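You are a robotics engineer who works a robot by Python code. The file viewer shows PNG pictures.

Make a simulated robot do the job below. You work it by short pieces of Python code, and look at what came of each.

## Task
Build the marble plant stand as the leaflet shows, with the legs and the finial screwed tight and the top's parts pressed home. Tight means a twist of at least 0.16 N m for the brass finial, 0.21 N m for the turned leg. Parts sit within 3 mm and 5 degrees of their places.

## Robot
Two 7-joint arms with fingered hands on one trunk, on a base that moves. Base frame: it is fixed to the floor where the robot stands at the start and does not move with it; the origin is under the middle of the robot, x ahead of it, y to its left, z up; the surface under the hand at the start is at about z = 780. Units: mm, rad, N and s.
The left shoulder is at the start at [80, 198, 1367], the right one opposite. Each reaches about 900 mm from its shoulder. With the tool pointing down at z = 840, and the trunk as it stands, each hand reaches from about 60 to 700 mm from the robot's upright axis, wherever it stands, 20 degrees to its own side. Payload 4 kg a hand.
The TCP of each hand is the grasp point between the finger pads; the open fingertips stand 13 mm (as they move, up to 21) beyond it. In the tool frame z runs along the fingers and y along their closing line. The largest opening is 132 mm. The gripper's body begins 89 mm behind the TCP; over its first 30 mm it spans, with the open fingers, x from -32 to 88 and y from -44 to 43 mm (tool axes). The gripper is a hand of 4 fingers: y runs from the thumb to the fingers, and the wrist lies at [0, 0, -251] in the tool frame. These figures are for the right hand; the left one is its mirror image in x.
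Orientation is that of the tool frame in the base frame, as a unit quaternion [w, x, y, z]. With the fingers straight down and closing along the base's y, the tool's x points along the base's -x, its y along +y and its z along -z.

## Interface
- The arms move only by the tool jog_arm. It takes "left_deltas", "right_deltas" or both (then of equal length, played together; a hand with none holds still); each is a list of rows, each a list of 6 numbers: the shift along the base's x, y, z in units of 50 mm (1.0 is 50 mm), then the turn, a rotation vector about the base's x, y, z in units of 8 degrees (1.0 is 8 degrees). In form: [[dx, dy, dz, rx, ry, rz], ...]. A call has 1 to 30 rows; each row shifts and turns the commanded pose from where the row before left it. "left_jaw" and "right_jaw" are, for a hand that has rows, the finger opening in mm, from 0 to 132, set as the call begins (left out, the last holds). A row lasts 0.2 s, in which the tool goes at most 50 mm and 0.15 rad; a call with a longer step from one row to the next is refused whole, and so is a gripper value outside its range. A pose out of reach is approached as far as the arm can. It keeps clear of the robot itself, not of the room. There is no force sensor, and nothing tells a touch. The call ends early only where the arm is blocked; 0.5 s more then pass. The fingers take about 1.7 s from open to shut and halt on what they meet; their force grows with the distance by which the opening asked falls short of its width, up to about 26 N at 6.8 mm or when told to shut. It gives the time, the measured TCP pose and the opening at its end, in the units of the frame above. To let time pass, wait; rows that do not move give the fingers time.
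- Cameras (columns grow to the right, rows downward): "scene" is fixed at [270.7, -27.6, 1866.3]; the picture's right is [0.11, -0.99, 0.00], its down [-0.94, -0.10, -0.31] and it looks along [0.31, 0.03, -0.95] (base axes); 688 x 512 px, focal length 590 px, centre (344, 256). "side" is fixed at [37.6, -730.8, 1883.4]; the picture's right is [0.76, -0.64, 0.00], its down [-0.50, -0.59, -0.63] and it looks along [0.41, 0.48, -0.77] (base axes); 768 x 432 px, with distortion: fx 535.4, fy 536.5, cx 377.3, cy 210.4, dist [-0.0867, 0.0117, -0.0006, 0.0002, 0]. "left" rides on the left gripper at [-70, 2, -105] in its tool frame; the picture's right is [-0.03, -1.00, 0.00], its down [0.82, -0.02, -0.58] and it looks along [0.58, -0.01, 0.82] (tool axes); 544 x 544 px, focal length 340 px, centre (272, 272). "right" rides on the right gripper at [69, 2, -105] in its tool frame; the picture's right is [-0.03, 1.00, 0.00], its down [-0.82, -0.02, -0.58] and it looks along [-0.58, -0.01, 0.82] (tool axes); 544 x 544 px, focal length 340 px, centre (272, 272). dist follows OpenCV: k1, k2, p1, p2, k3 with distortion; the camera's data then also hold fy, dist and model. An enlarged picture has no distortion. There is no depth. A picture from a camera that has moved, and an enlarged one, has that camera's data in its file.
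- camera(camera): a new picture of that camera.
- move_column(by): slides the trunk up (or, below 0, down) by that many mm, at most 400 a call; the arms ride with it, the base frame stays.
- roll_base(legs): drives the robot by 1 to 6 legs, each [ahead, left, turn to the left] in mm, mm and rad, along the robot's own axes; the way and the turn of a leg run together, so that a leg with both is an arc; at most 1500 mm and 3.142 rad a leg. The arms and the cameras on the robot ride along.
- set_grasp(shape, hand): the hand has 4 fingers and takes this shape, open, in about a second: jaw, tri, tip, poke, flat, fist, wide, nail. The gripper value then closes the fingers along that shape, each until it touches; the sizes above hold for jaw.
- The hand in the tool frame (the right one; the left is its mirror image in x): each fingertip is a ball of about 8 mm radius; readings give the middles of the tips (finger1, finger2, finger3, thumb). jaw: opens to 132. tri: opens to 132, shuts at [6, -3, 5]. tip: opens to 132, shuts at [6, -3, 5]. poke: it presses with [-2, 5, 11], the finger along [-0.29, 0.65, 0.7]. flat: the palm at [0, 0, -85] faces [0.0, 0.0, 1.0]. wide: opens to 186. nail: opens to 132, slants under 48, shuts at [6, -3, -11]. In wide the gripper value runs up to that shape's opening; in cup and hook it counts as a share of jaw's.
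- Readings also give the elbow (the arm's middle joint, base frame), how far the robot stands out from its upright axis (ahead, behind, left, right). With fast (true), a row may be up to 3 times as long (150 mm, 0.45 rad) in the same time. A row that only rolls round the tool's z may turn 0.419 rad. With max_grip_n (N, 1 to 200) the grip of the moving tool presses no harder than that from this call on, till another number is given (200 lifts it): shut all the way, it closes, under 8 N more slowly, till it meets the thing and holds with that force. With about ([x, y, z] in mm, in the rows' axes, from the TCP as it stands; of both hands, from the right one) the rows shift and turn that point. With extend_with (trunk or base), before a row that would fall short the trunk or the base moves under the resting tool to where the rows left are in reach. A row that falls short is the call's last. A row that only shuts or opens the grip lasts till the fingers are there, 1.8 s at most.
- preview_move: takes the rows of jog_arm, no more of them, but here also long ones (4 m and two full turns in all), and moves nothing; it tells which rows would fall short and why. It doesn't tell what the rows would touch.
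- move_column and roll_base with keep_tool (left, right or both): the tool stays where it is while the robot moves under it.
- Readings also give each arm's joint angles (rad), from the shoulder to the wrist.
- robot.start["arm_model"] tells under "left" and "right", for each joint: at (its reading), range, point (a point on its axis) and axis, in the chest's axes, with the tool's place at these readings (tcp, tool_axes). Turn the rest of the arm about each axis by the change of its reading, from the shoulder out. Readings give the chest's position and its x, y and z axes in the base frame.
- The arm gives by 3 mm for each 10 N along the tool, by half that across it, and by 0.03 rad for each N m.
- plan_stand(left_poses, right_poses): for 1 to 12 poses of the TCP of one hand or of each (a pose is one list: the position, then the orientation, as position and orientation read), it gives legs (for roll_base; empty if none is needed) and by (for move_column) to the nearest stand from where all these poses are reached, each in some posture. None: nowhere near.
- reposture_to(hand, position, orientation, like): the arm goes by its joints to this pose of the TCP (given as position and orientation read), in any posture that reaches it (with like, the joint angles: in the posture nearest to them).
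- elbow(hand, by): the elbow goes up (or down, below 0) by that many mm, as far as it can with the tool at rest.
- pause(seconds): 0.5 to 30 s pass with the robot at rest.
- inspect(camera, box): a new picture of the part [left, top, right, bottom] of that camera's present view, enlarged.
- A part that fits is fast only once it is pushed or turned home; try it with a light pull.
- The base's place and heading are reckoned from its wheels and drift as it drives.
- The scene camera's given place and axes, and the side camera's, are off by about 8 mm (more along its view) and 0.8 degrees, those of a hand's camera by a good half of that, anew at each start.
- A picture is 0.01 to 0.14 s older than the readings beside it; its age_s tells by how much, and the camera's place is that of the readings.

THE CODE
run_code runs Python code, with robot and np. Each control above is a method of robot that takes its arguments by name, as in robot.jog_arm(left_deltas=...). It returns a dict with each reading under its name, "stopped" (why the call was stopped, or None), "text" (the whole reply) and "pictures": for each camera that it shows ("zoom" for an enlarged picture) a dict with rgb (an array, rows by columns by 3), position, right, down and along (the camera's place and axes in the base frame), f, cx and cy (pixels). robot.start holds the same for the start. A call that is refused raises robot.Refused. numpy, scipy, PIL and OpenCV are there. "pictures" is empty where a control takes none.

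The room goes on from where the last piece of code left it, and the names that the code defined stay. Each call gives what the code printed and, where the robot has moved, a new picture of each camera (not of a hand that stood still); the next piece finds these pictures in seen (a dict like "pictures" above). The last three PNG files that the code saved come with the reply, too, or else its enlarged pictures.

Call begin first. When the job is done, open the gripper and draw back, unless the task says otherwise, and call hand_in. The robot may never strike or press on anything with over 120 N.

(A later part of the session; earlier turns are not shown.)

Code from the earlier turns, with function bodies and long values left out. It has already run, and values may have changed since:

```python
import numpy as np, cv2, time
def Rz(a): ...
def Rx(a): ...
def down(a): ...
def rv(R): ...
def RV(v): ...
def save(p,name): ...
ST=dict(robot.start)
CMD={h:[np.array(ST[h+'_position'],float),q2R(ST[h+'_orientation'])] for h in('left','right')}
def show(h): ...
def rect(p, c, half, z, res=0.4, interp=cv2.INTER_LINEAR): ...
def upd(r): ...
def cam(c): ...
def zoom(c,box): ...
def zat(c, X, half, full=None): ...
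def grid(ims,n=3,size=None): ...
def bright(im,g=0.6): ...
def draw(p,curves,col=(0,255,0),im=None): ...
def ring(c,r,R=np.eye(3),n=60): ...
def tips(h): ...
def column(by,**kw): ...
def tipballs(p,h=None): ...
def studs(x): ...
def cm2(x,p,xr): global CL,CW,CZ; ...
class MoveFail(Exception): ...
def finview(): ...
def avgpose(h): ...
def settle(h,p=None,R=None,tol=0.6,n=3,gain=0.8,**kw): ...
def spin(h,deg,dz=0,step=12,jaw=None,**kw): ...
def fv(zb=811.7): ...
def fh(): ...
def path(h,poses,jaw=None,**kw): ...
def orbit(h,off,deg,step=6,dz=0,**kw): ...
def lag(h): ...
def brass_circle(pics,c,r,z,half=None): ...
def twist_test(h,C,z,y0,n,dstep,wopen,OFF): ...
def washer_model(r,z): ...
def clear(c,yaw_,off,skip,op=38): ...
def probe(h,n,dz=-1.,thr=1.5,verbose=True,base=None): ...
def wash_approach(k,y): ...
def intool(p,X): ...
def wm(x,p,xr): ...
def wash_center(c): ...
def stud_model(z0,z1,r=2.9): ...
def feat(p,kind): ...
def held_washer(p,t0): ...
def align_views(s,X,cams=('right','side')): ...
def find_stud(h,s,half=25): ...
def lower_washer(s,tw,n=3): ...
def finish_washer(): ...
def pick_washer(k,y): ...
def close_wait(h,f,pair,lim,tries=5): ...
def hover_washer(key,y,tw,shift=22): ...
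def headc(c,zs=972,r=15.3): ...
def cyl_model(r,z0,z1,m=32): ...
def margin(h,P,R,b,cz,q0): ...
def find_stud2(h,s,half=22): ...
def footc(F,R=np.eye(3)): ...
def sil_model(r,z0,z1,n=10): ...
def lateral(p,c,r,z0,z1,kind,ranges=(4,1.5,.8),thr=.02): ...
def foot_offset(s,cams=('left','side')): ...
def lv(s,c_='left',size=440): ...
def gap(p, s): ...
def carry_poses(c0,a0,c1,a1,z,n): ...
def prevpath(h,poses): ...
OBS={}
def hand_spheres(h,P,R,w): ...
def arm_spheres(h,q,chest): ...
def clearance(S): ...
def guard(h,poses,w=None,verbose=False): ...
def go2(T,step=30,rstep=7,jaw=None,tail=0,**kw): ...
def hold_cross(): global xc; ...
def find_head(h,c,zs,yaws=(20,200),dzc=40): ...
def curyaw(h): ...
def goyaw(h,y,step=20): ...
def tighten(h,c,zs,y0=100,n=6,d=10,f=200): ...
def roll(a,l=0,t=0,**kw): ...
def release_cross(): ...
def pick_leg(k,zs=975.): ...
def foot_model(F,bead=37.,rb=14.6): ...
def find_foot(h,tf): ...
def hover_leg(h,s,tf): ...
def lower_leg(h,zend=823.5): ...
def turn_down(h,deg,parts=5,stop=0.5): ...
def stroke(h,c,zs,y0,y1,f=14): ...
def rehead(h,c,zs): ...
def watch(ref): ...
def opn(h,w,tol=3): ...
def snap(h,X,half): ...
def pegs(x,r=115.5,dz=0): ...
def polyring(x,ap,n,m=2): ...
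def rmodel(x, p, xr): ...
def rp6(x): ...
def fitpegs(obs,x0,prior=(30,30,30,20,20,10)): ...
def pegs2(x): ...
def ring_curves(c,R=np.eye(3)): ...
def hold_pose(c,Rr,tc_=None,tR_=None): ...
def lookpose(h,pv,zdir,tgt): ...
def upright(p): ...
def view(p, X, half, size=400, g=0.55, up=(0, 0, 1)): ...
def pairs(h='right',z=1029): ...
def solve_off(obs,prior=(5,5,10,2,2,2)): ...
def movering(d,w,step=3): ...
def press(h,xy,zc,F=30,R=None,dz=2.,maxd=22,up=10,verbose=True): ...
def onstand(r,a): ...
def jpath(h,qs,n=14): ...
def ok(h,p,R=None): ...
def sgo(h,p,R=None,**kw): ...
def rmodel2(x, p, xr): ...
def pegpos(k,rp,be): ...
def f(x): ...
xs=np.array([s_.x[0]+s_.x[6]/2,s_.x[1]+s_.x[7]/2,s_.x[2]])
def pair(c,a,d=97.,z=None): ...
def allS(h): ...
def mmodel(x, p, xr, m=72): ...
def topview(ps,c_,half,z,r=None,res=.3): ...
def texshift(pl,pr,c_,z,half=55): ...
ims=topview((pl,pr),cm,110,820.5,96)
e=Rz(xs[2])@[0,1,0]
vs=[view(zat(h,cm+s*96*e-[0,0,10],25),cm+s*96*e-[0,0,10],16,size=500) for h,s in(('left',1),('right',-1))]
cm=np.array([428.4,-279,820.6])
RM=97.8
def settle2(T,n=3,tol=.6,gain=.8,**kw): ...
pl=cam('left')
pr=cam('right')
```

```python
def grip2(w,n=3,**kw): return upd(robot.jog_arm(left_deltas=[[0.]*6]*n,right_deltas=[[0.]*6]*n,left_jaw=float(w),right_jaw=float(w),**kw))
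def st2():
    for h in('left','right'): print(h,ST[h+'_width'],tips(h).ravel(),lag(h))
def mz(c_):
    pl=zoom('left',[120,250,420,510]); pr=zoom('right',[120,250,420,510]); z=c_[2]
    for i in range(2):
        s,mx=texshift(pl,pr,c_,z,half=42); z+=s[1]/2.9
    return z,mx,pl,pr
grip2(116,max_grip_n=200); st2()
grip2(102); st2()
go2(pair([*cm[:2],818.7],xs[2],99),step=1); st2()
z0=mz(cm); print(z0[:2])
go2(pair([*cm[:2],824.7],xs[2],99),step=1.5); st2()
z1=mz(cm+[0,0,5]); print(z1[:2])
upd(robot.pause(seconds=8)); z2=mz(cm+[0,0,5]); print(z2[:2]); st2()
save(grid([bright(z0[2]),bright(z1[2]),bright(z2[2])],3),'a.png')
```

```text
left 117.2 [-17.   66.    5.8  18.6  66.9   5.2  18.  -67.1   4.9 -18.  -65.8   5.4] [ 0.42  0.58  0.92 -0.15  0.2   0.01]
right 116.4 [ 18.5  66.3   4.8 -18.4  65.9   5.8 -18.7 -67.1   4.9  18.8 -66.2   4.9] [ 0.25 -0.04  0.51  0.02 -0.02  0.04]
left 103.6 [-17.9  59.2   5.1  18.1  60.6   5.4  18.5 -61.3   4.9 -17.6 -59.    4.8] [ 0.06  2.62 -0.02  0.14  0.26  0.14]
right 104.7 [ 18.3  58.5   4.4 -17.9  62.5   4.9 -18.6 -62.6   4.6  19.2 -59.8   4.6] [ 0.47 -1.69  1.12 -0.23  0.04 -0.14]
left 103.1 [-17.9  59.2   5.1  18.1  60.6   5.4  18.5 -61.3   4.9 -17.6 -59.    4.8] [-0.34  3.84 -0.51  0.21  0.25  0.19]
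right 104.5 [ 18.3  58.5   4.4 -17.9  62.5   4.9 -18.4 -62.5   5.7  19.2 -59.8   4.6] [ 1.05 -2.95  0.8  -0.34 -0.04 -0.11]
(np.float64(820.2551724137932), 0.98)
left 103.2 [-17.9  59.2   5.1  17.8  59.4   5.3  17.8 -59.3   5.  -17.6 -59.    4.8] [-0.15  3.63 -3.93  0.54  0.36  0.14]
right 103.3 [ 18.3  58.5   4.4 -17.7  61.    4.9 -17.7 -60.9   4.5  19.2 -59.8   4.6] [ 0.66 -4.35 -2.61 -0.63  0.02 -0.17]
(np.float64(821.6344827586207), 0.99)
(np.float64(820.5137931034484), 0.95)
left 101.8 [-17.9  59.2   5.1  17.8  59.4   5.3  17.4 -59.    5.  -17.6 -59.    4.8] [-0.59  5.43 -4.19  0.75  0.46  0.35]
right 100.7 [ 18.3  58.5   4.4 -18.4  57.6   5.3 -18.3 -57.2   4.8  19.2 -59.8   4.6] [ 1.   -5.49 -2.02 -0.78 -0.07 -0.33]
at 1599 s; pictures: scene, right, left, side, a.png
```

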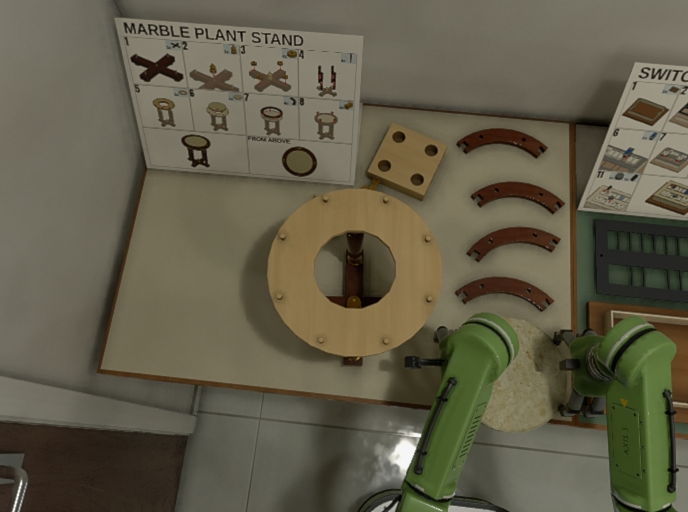

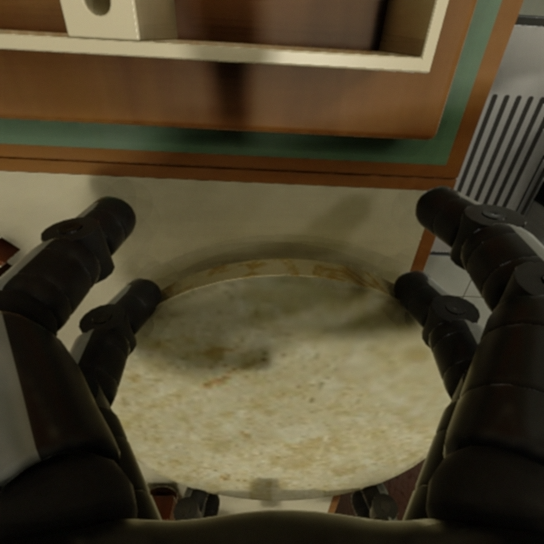

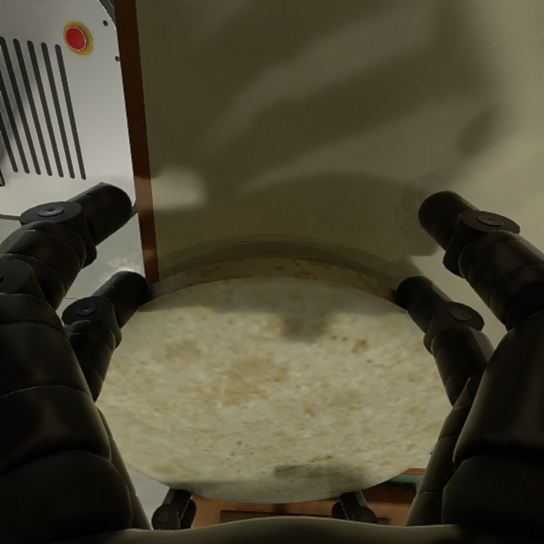

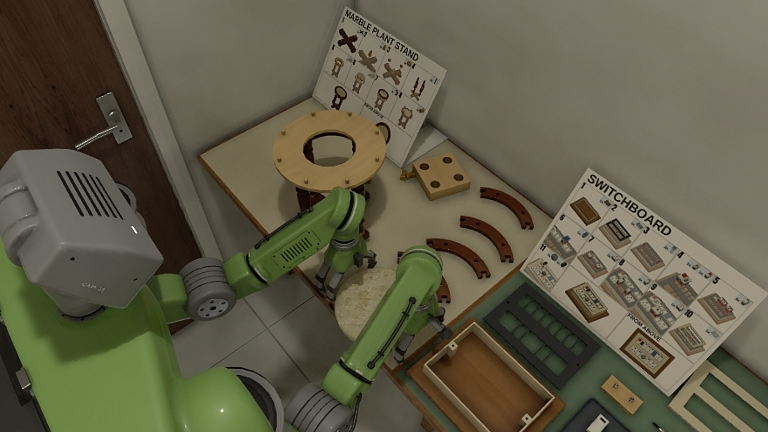

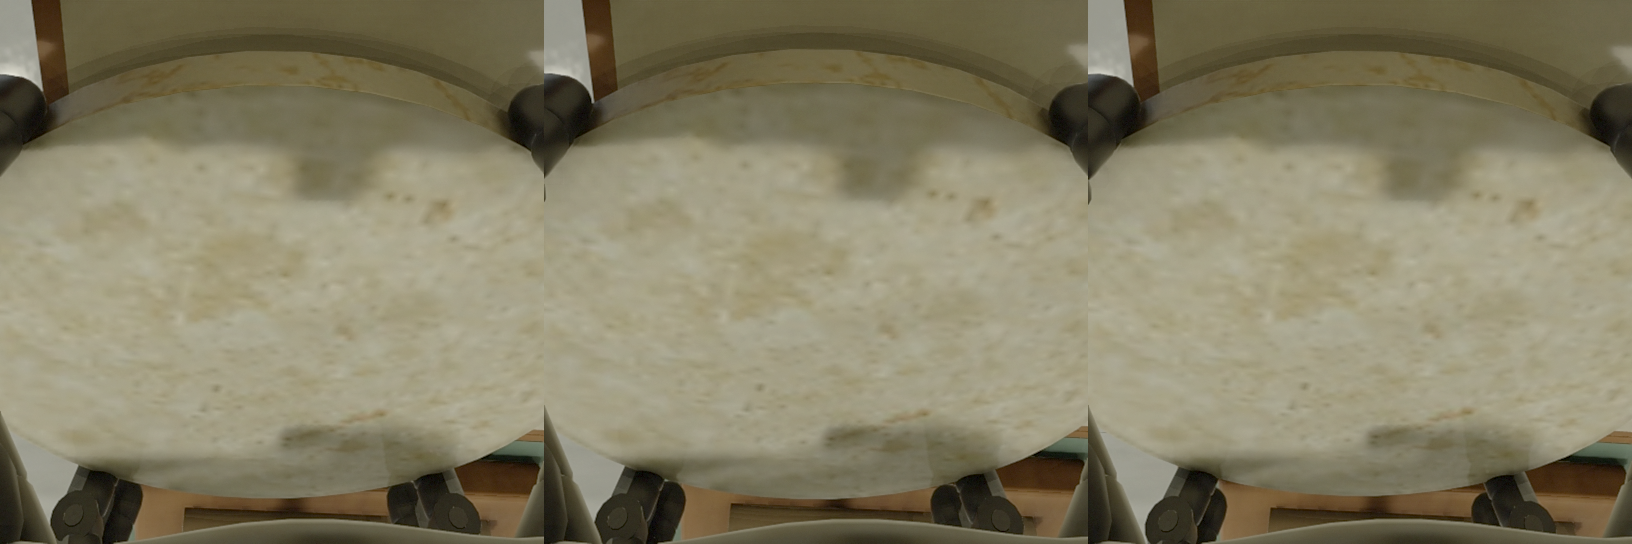

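```python
go2(pair([*cm[:2],832.7],xs[2],99),step=1.5); st2()
z1=mz(cm+[0,0,8]); print(z1[:2])
upd(robot.pause(seconds=10)); z2=mz(cm+[0,0,8]); print(z2[:2]); st2()
def imshift(a,b,box):
    A_=cv2.cvtColor(a['rgb'],cv2.COLOR_RGB2LAB)[...,2].astype(np.float32); B_=cv2.cvtColor(b['rgb'],cv2.COLOR_RGB2LAB)[...,2].astype(np.float32)
    l,t,r,bt=box; m=30; r_=cv2.matchTemplate(B_[t-m:bt+m,l-m:r+m],A_[t:bt,l:r],cv2.TM_CCOEFF_NORMED); _,mx,_,loc=cv2.minMaxLoc(r_); return np.array(loc)-m,round(mx,2)
for k in(2,3): print([imshift(z0[k],zz[k],(100,180,440,330)) for zz in(z1,z2)])
save(grid([bright(z0[3]),bright(z1[3]),bright(z2[3])],3),'a.png')
```

```text
left 102.1 [-17.9  59.2   5.1  18.2  59.1   5.1  17.4 -59.    5.  -17.6 -59.    4.8] [-0.22  4.81 -4.9   0.62  0.44  0.24]
right 100.8 [ 18.3  58.5   4.4 -17.3  57.8   4.7 -17.9 -57.9   5.6  19.2 -59.8   4.6] [ 0.81 -5.06 -4.65 -0.84  0.01 -0.43]
(np.float64(827.2206896551724), 0.92)
(np.float64(825.6689655172414), 0.95)
left 100.8 [-17.9  59.2   5.1  17.7  58.    5.1  17.4 -58.2   5.  -17.6 -59.    4.8] [-0.27  4.94 -5.03  0.71  0.4   0.05]
right 101.9 [ 18.3  58.5   4.4 -17.9  59.4   5.3 -18.6 -58.9   5.3  19.2 -59.8   4.6] [ 0.7  -5.8  -5.09 -0.93  0.04 -0.01]
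[(array([ 0, -3]), 0.94), (array([-4, -4]), 0.93)]
[(array([-2,  0]), 0.93), (array([-4, -4]), 0.93)]
at 1610 s; pictures: scene, right, left, side, a.png
```

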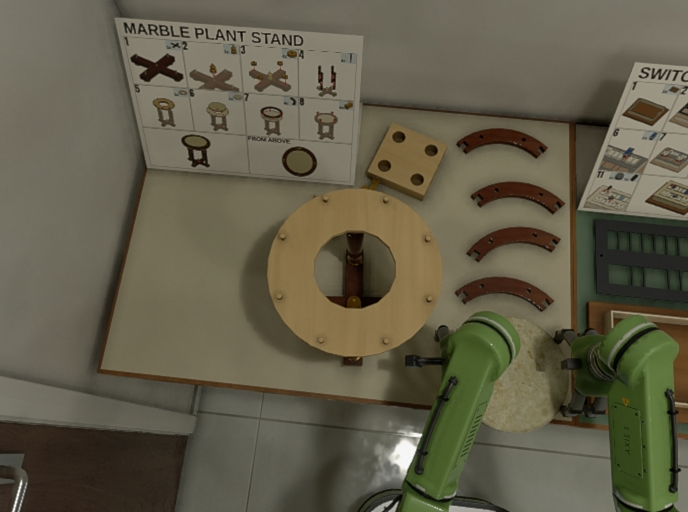

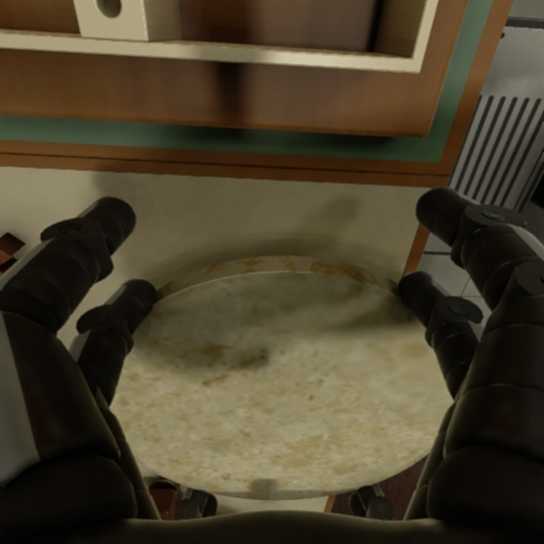

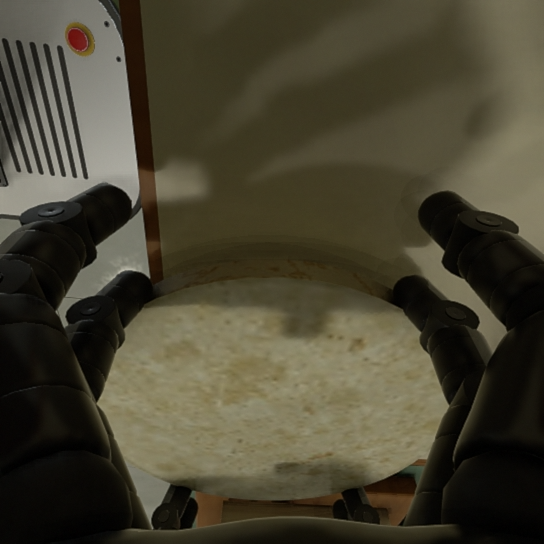

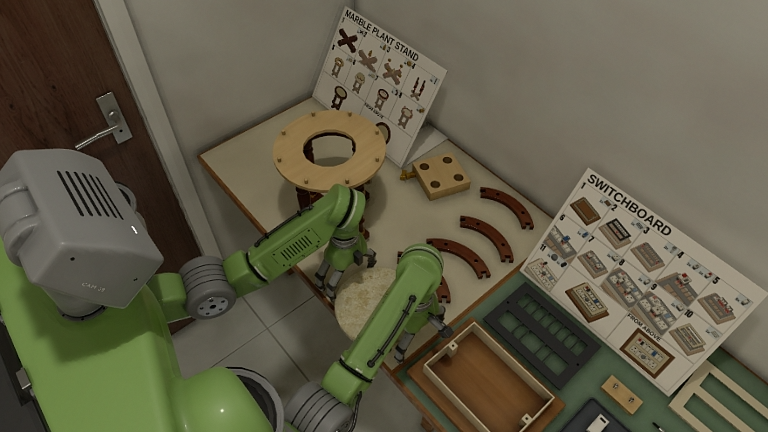

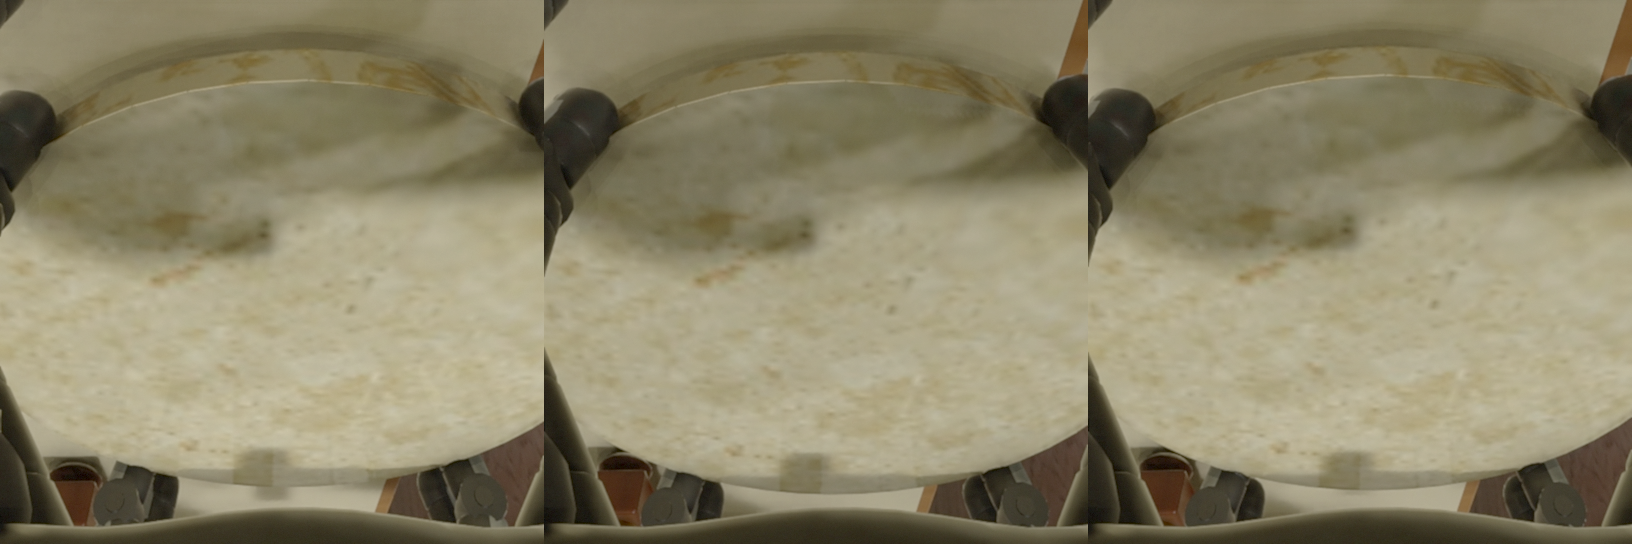

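```python
go2(pair([*cm[:2],823.5],xs[2],99),step=1.5); st2()
go2(pair([*cm[:2],822.5],xs[2],103),step=1.); st2()
grip2(132); st2()
pl=zoom('left',[70,140,470,540]); pr=zoom('right',[70,140,470,540]); print(mz(cm)[:2])
save(grid(topview((pl,pr),cm,110,820.5,RM),2),'a.png')
```

```text
left 101.2 [-17.9  59.2   5.1  17.7  58.    5.1  17.4 -58.2   5.  -17.6 -59.    4.8] [-1.04  4.95 -3.01  0.61  0.35  0.15]
right 102.1 [ 18.3  58.5   4.4 -17.9  59.4   5.3 -18.6 -58.9   5.3  19.2 -59.8   4.6] [ 0.93 -5.07 -0.63 -0.6   0.05 -0.01]
left 101.1 [-17.9  59.2   5.1  17.7  58.    5.1  17.4 -58.2   5.  -17.6 -59.    4.8] [-0.99  2.32 -2.83  0.3   0.46  0.13]
right 101.6 [ 18.3  58.5   4.4 -17.9  59.4   5.3 -18.6 -58.9   5.3  19.2 -59.8   4.6] [ 0.67 -1.95  0.14 -0.34  0.06 -0.03]
left 131.7 [-18.1  74.3   5.7  17.8  73.5   4.5  17.5 -74.4   5.2 -18.  -73.5   4.9] [-0.66  1.32 -0.55 -0.17  0.14 -0.02]
right 131.6 [ 18.4  74.1   4.9 -17.9  74.1   4.8 -17.4 -73.8   5.2  18.6 -74.4   5. ] [-0.35  0.86  0.63  0.01  0.01  0.08]
(np.float64(820.0827586206897), 0.99)
at 1615 s; pictures: scene, right, left, side, a.png
```

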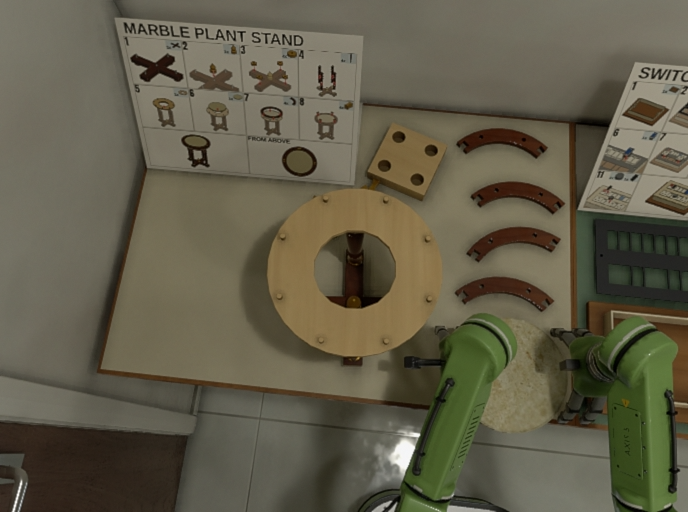

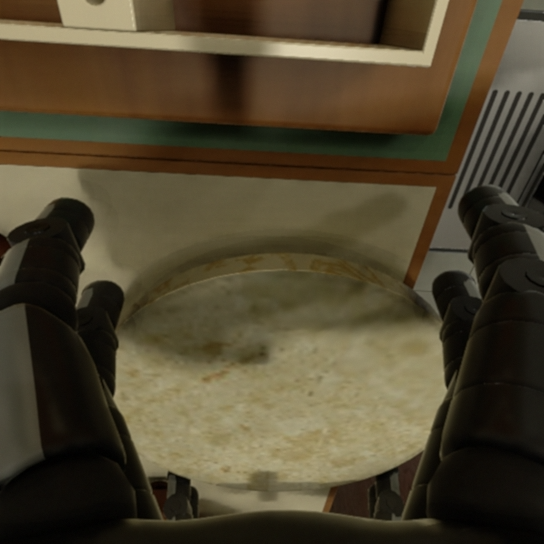

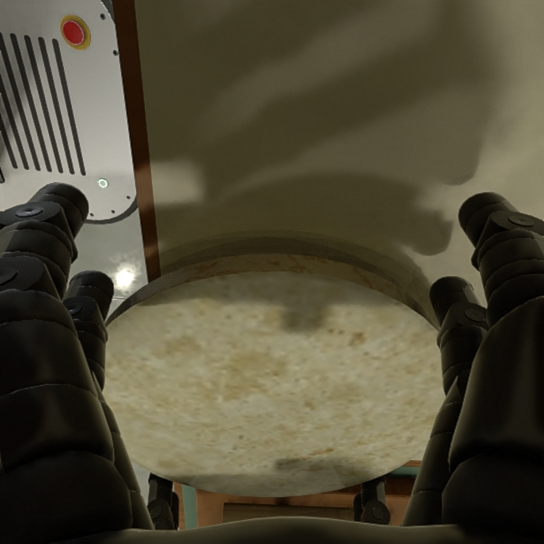

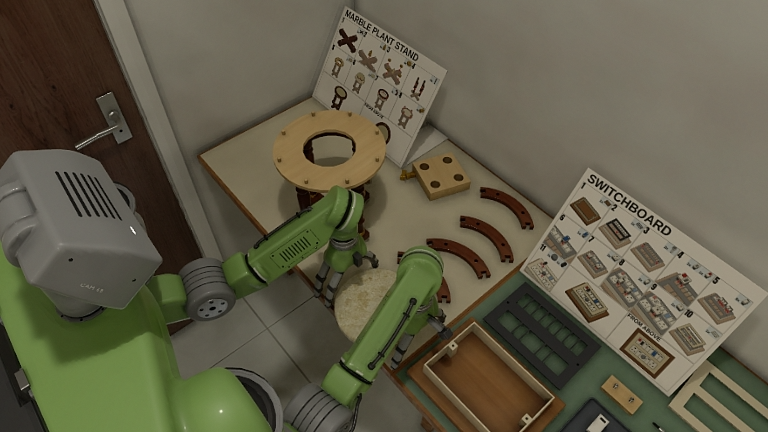

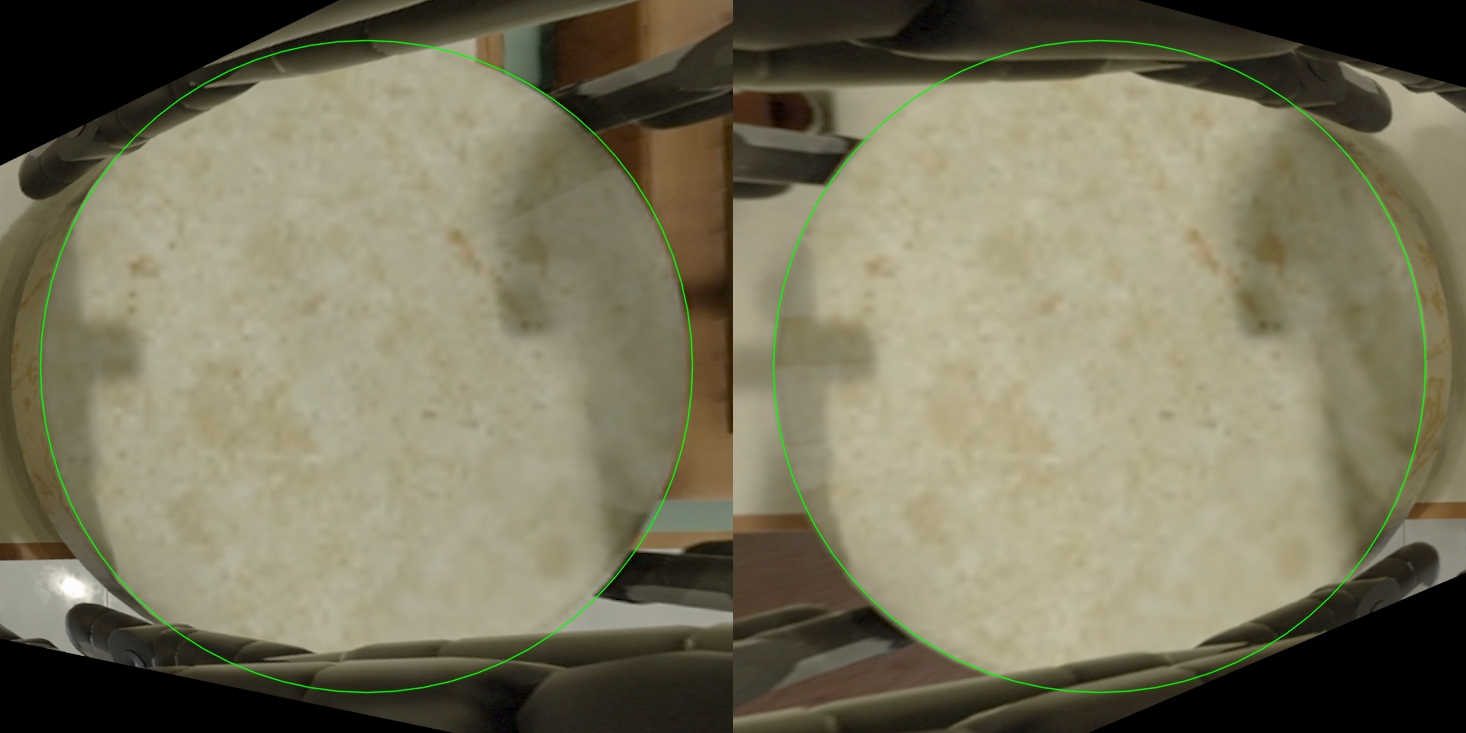

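```python
def pair(c,a,d=97.,tilt=0.):
    e=Rz(a)@[0,1,0]; c=np.array(c,float); return {'left':(c+d*e,Rz(a)@Rx(-tilt)@down(90)),'right':(c-d*e,Rz(a)@Rx(tilt)@down(90))}
print(pair([0,0,0],0,97,3)['left'][1][:,2])
print(settle2(pair([*cm[:2],811.],xs[2],102,3),step=3))
grip2(114); grip2(104); st2()
go2(pair([*cm[:2],811.],xs[2],99.5,3),step=1); st2()
z0=mz(cm); print(z0[:2])
go2(pair([*cm[:2],826.],xs[2],99.5,3),step=1.5); st2()
z1=mz(cm+[0,0,8]); print(z1[:2])
upd(robot.pause(seconds=12)); z2=mz(cm+[0,0,8]); print(z2[:2]); st2()
for k in(2,3): print([imshift(z0[k],zz[k],(100,180,440,330)) for zz in(z1,z2)])
save(grid([bright(z0[3]),bright(z1[3]),bright(z2[3])],3),'a.png')
```

```text
[ 0.   -0.05 -1.  ]
{'left': array([ 0.16,  0.03, -0.13]), 'right': array([-0.33, -0.76, -0.33])}
left 105.8 [-18.3  59.5   5.   17.6  64.5   3.7  16.9 -64.7   4.1 -17.7 -60.    4.4] [0.49 0.47 0.18 0.42 0.11 0.07]
right 103.9 [ 18.3  58.7   4.7 -18.7  63.2   5.1 -18.2 -65.5   3.3  18.2 -59.1   5.1] [ 0.83 -0.47 -0.61 -0.14 -0.02  0.13]
left 107.1 [-18.3  59.5   5.   18.1  64.1   4.8  17.6 -64.1   5.2 -17.7 -60.    4.4] [0.52 2.09 0.82 0.47 0.01 0.14]
right 106.1 [ 17.9  60.5   5.3 -18.7  63.2   5.1 -17.9 -63.2   4.8  17.8 -60.    4.9] [ 2.13 -2.5  -0.23 -0.24 -0.21  0.27]
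(np.float64(819.9965517241379), 0.98)
left 104.5 [-18.3  59.5   5.   18.2  59.7   4.6  18.6 -59.9   4.5 -17.7 -60.    4.4] [-1.29  2.65 -2.29  1.    0.3  -0.02]
right 105.1 [ 17.9  60.5   5.3 -17.7  62.3   5.1 -18.  -61.5   5.   17.8 -60.    4.9] [ 0.87 -4.63 -2.82 -0.74  0.01  0.11]
(np.float64(828.7724137931034), 0.88)
(np.float64(827.4793103448276), 0.94)
left 103.7 [-18.3  59.5   5.   18.2  59.7   4.6  18.6 -59.9   4.5 -17.7 -60.    4.4] [-0.44  3.27 -3.11  1.09  0.36  0.22]
right 103.9 [ 17.9  60.5   5.3 -18.4  58.3   6.3 -18.6 -60.5   4.7  17.8 -60.    4.9] [ 0.57 -4.55 -3.13 -0.79  0.03  0.03]
[(array([ 1, -6]), 0.93), (array([ 2, -8]), 0.93)]
[(array([ 3, -6]), 0.94), (array([-2, -7]), 0.94)]
at 1637 s; pictures: scene, right, left, side, a.png
```

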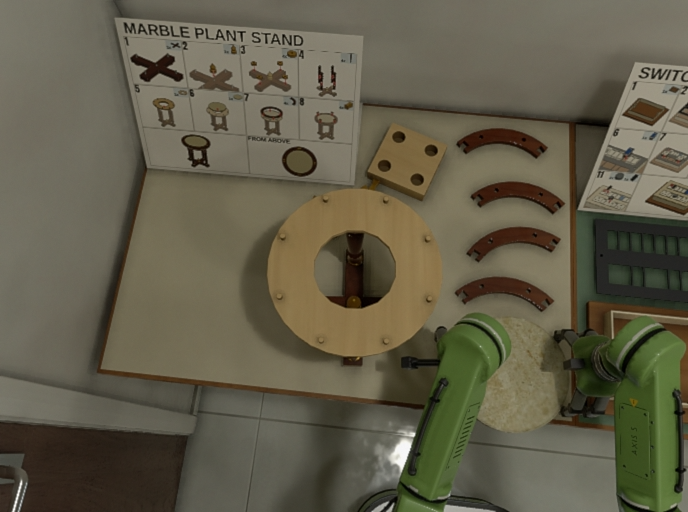

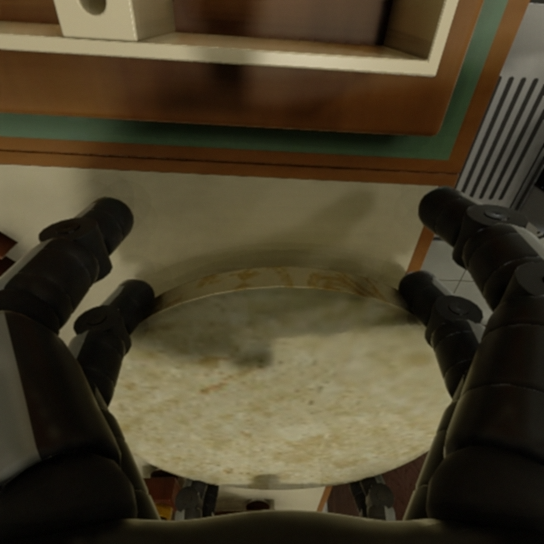

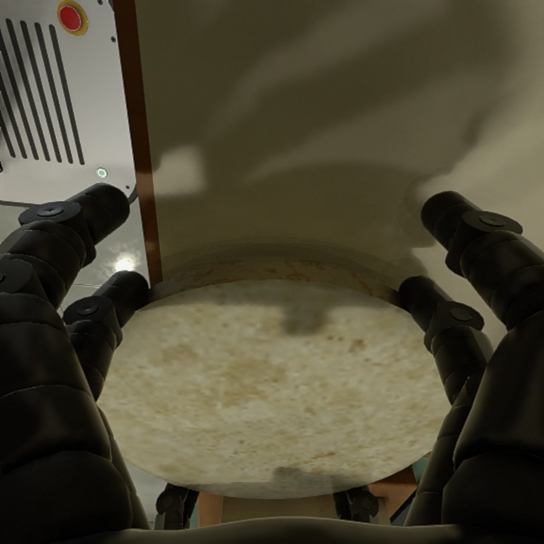

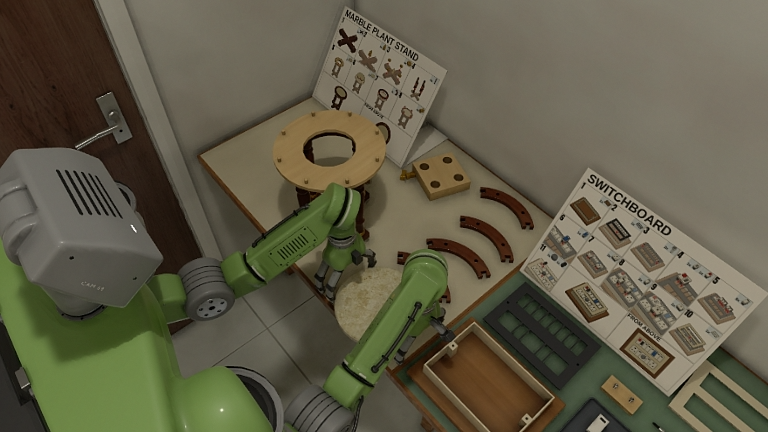

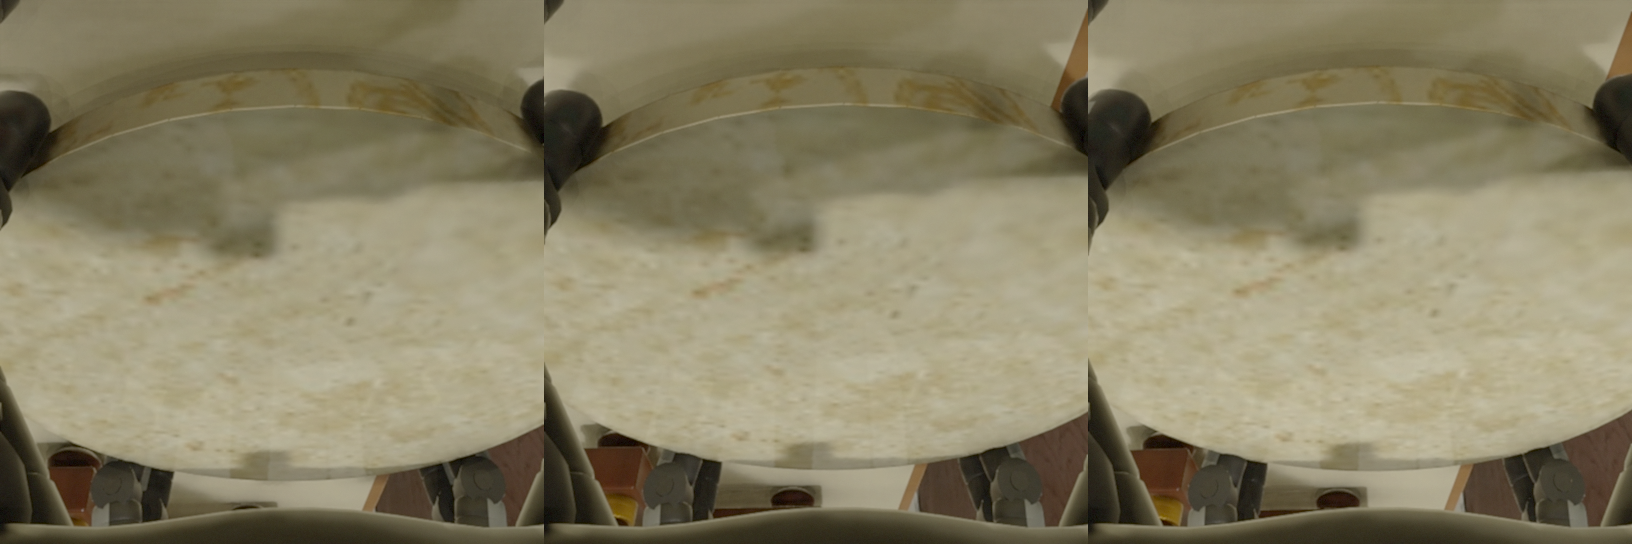

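```python
for i in range(2):
    upd(robot.pause(seconds=10)); z3=mz(cm+[0,0,8]); print(z3[:2],[imshift(z2[k],z3[k],(100,180,440,330)) for k in(2,3)]); st2()
```

```text
(np.float64(827.7379310344827), 0.93) [(array([-1,  0]), 0.95), (array([1, 0]), 0.95)]
left 104.4 [-18.3  59.5   5.   18.2  59.7   4.6  18.6 -60.1   5.7 -17.7 -60.    4.4] [-0.32  3.24 -2.9   1.07  0.3   0.18]
right 103.8 [ 17.9  60.5   5.3 -18.6  60.3   4.7 -18.6 -60.5   4.7  17.8 -60.    4.9] [ 0.72 -4.52 -2.73 -0.77  0.02  0.  ]
(np.float64(827.2206896551725), 0.94) [(array([-1, -1]), 0.95), (array([ 1, -1]), 0.96)]
left 104.0 [-18.3  59.5   5.   18.2  59.7   4.6  17.9 -60.1   4.8 -17.7 -60.    4.4] [-0.42  3.27 -3.12  1.09  0.37  0.23]
right 104.0 [ 17.9  60.5   5.3 -18.6  60.3   4.7 -18.6 -60.5   4.7  17.8 -60.    4.9] [ 0.5  -4.72 -3.23 -0.8   0.01  0.06]
at 1657 s; pictures: scene, side, 3132_zoom.png, 3136_zoom.png, 3137_zoom.png
```

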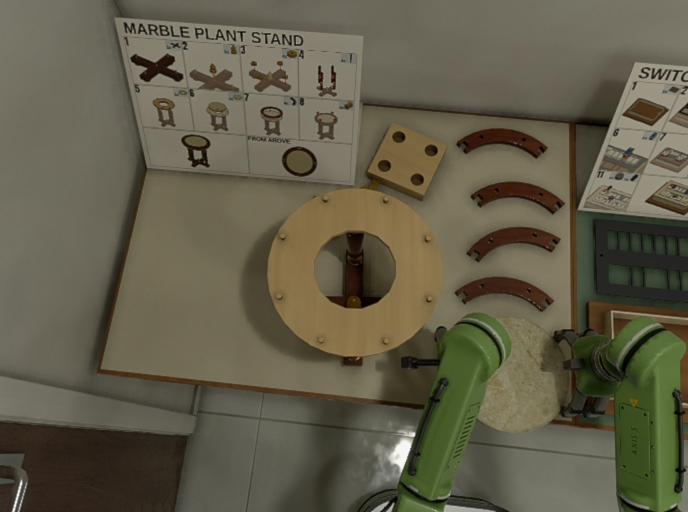

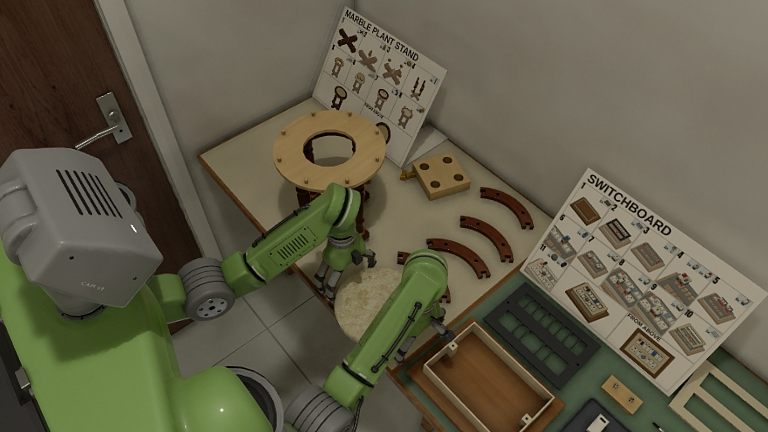

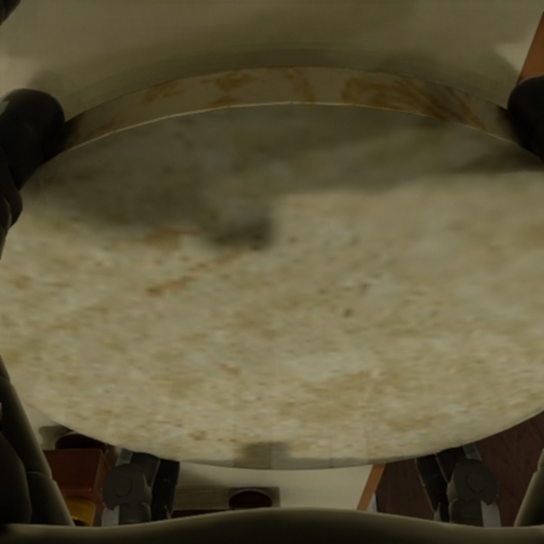

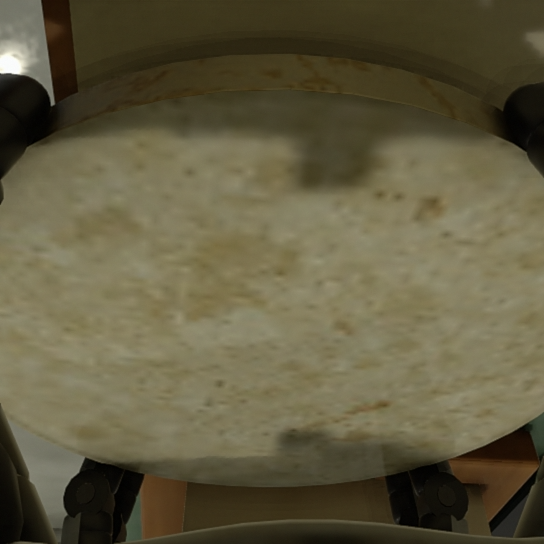

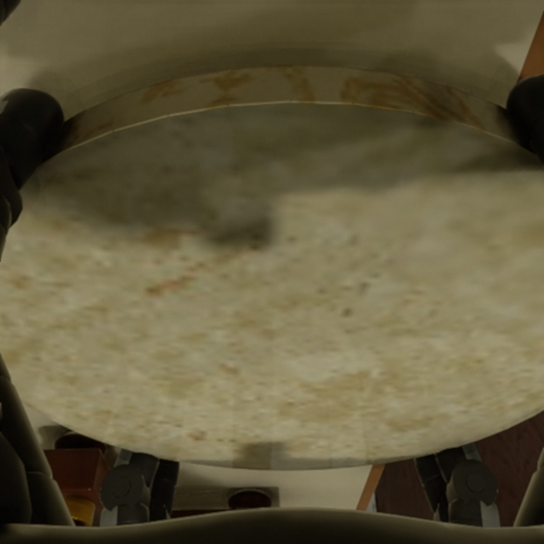

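```python
def gap2(): 
    a,b_=avgpose('left'),avgpose('right'); return round(float(np.linalg.norm(a[0]-b_[0])),1),((a[0]+b_[0])/2).round(1),round(a[0][2]-b_[0][2],1)
def slip():
    pl=zoom('left',[120,250,420,510]); pr=zoom('right',[120,250,420,510]); return [imshift(z2[2],pl,(100,180,440,330)),imshift(z2[3],pr,(100,180,440,330))]
print(gap2())
upd(robot.move_column(by=3)); print(gap2(),slip(),tips('left')[:,1],tips('right')[:,1])
upd(robot.roll_base(legs=[[-5,-5,0]])); print(gap2(),slip(),tips('left')[:,1],tips('right')[:,1])
```

```text
(207.0, array([ 428.4, -279.7,  822.8]), np.float64(0.1))
(207.4, array([ 428.4, -279.2,  826.4]), np.float64(0.4)) [(array([-1, -1]), 0.95), (array([ 2, -1]), 0.96)] [ 59.5  59.7 -60.1 -60. ] [ 60.5  60.3 -60.5 -60. ]
(207.2, array([ 423.4, -284.6,  825.9]), np.float64(0.6)) [(array([-2, -1]), 0.95), (array([3, 0]), 0.96)] [ 59.5  59.7 -60.1 -60. ] [ 60.5  60.3 -60.5 -60. ]
at 1659 s; pictures: scene, right, left, side, 3147_zoom.png, 3151_zoom.png, 3152_zoom.png
```

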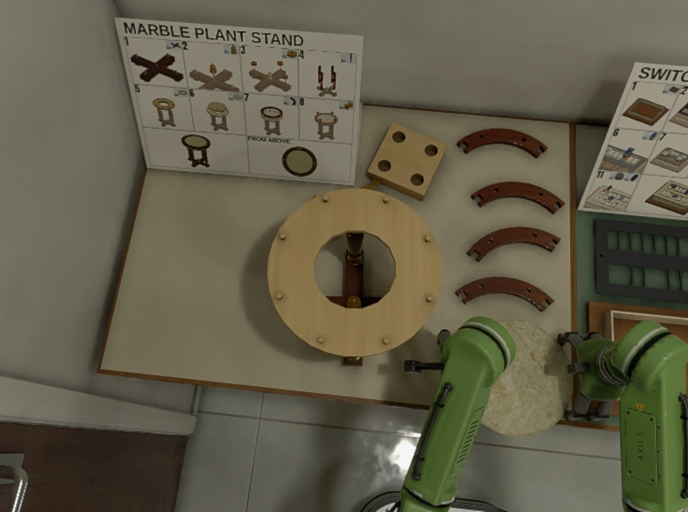

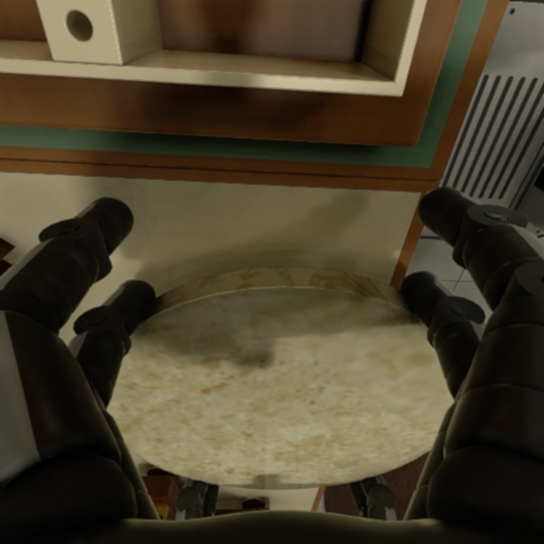

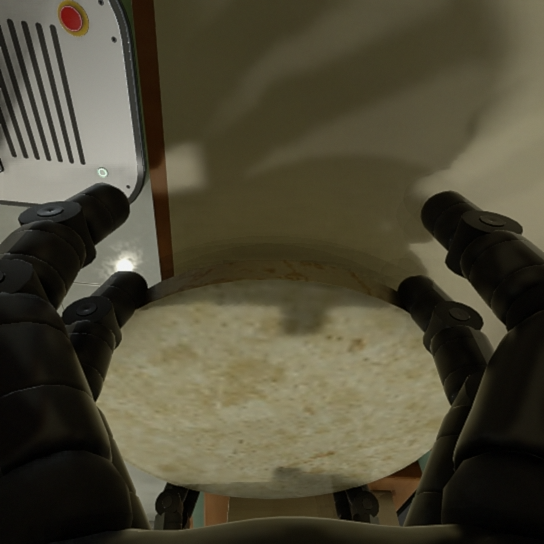

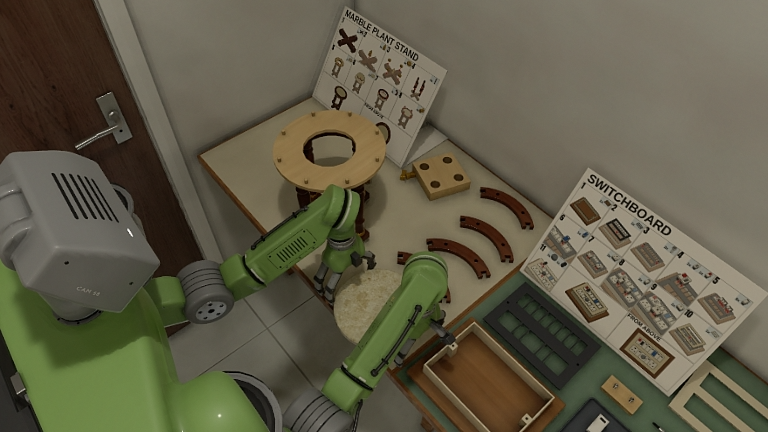

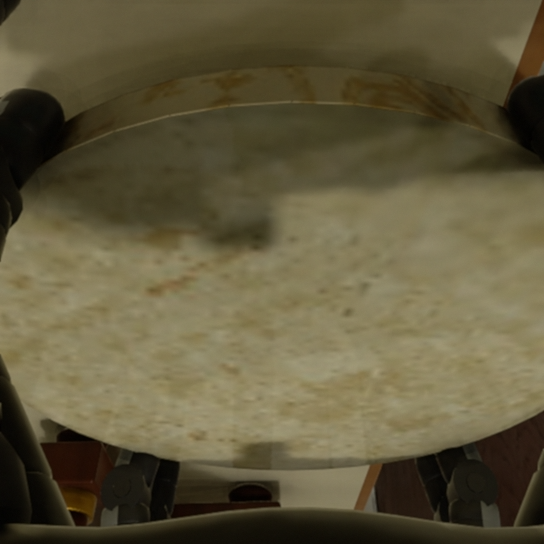

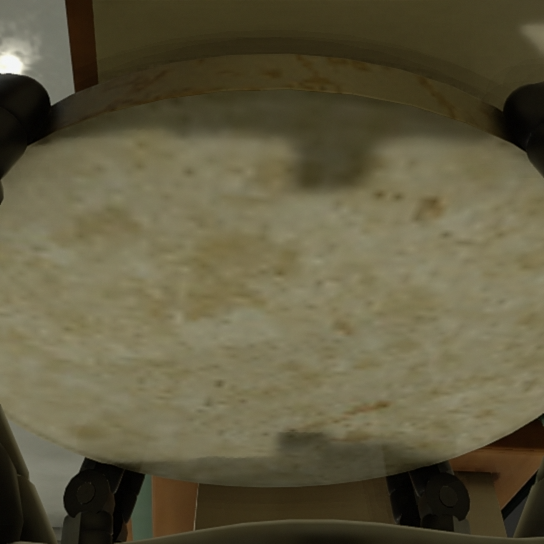

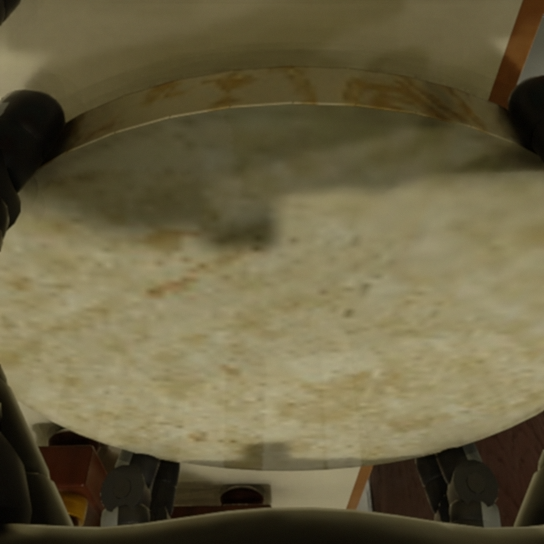

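```python
upd(robot.move_column(by=18)); upd(robot.roll_base(legs=[[-22,-22,0]])); print(gap2(),slip())
cl_=[min(clearance(allS(h)+[0,0,d,0]) for d in range(0,240,10)) for h in('left','right')]; print(cl_,ST['trunk travel left (down, up)'])
if cl_[0][0]>15:
    upd(robot.move_column(by=80)); print(gap2(),slip())
    upd(robot.move_column(by=min(153,ST['trunk travel left (down, up)'][1]-3))); print(gap2(),slip(),ST['chest position'])
```

```text
(207.1, array([ 403.1, -305.2,  843.8]), np.float64(0.1)) [(array([-2, -1]), 0.95), (array([ 2, -2]), 0.93)]
[(32.4, 'stand', 20), (243.4, 'stand', 22)] [-605.0, 235.0]
(207.6, array([ 402.8, -305.7,  924.2]), np.float64(0.8)) [(array([-1, -1]), 0.95), (array([ 1, -2]), 0.94)]
(207.6, array([ 402.9, -306.3, 1075.1]), np.float64(-0.4)) [(array([-2, -2]), 0.95), (array([ 1, -3]), 0.93)] [-69.9, -308.1, 1422.8]
at 1666 s; pictures: scene, right, left, side, 3164_zoom.png, 3168_zoom.png, 3169_zoom.png
```

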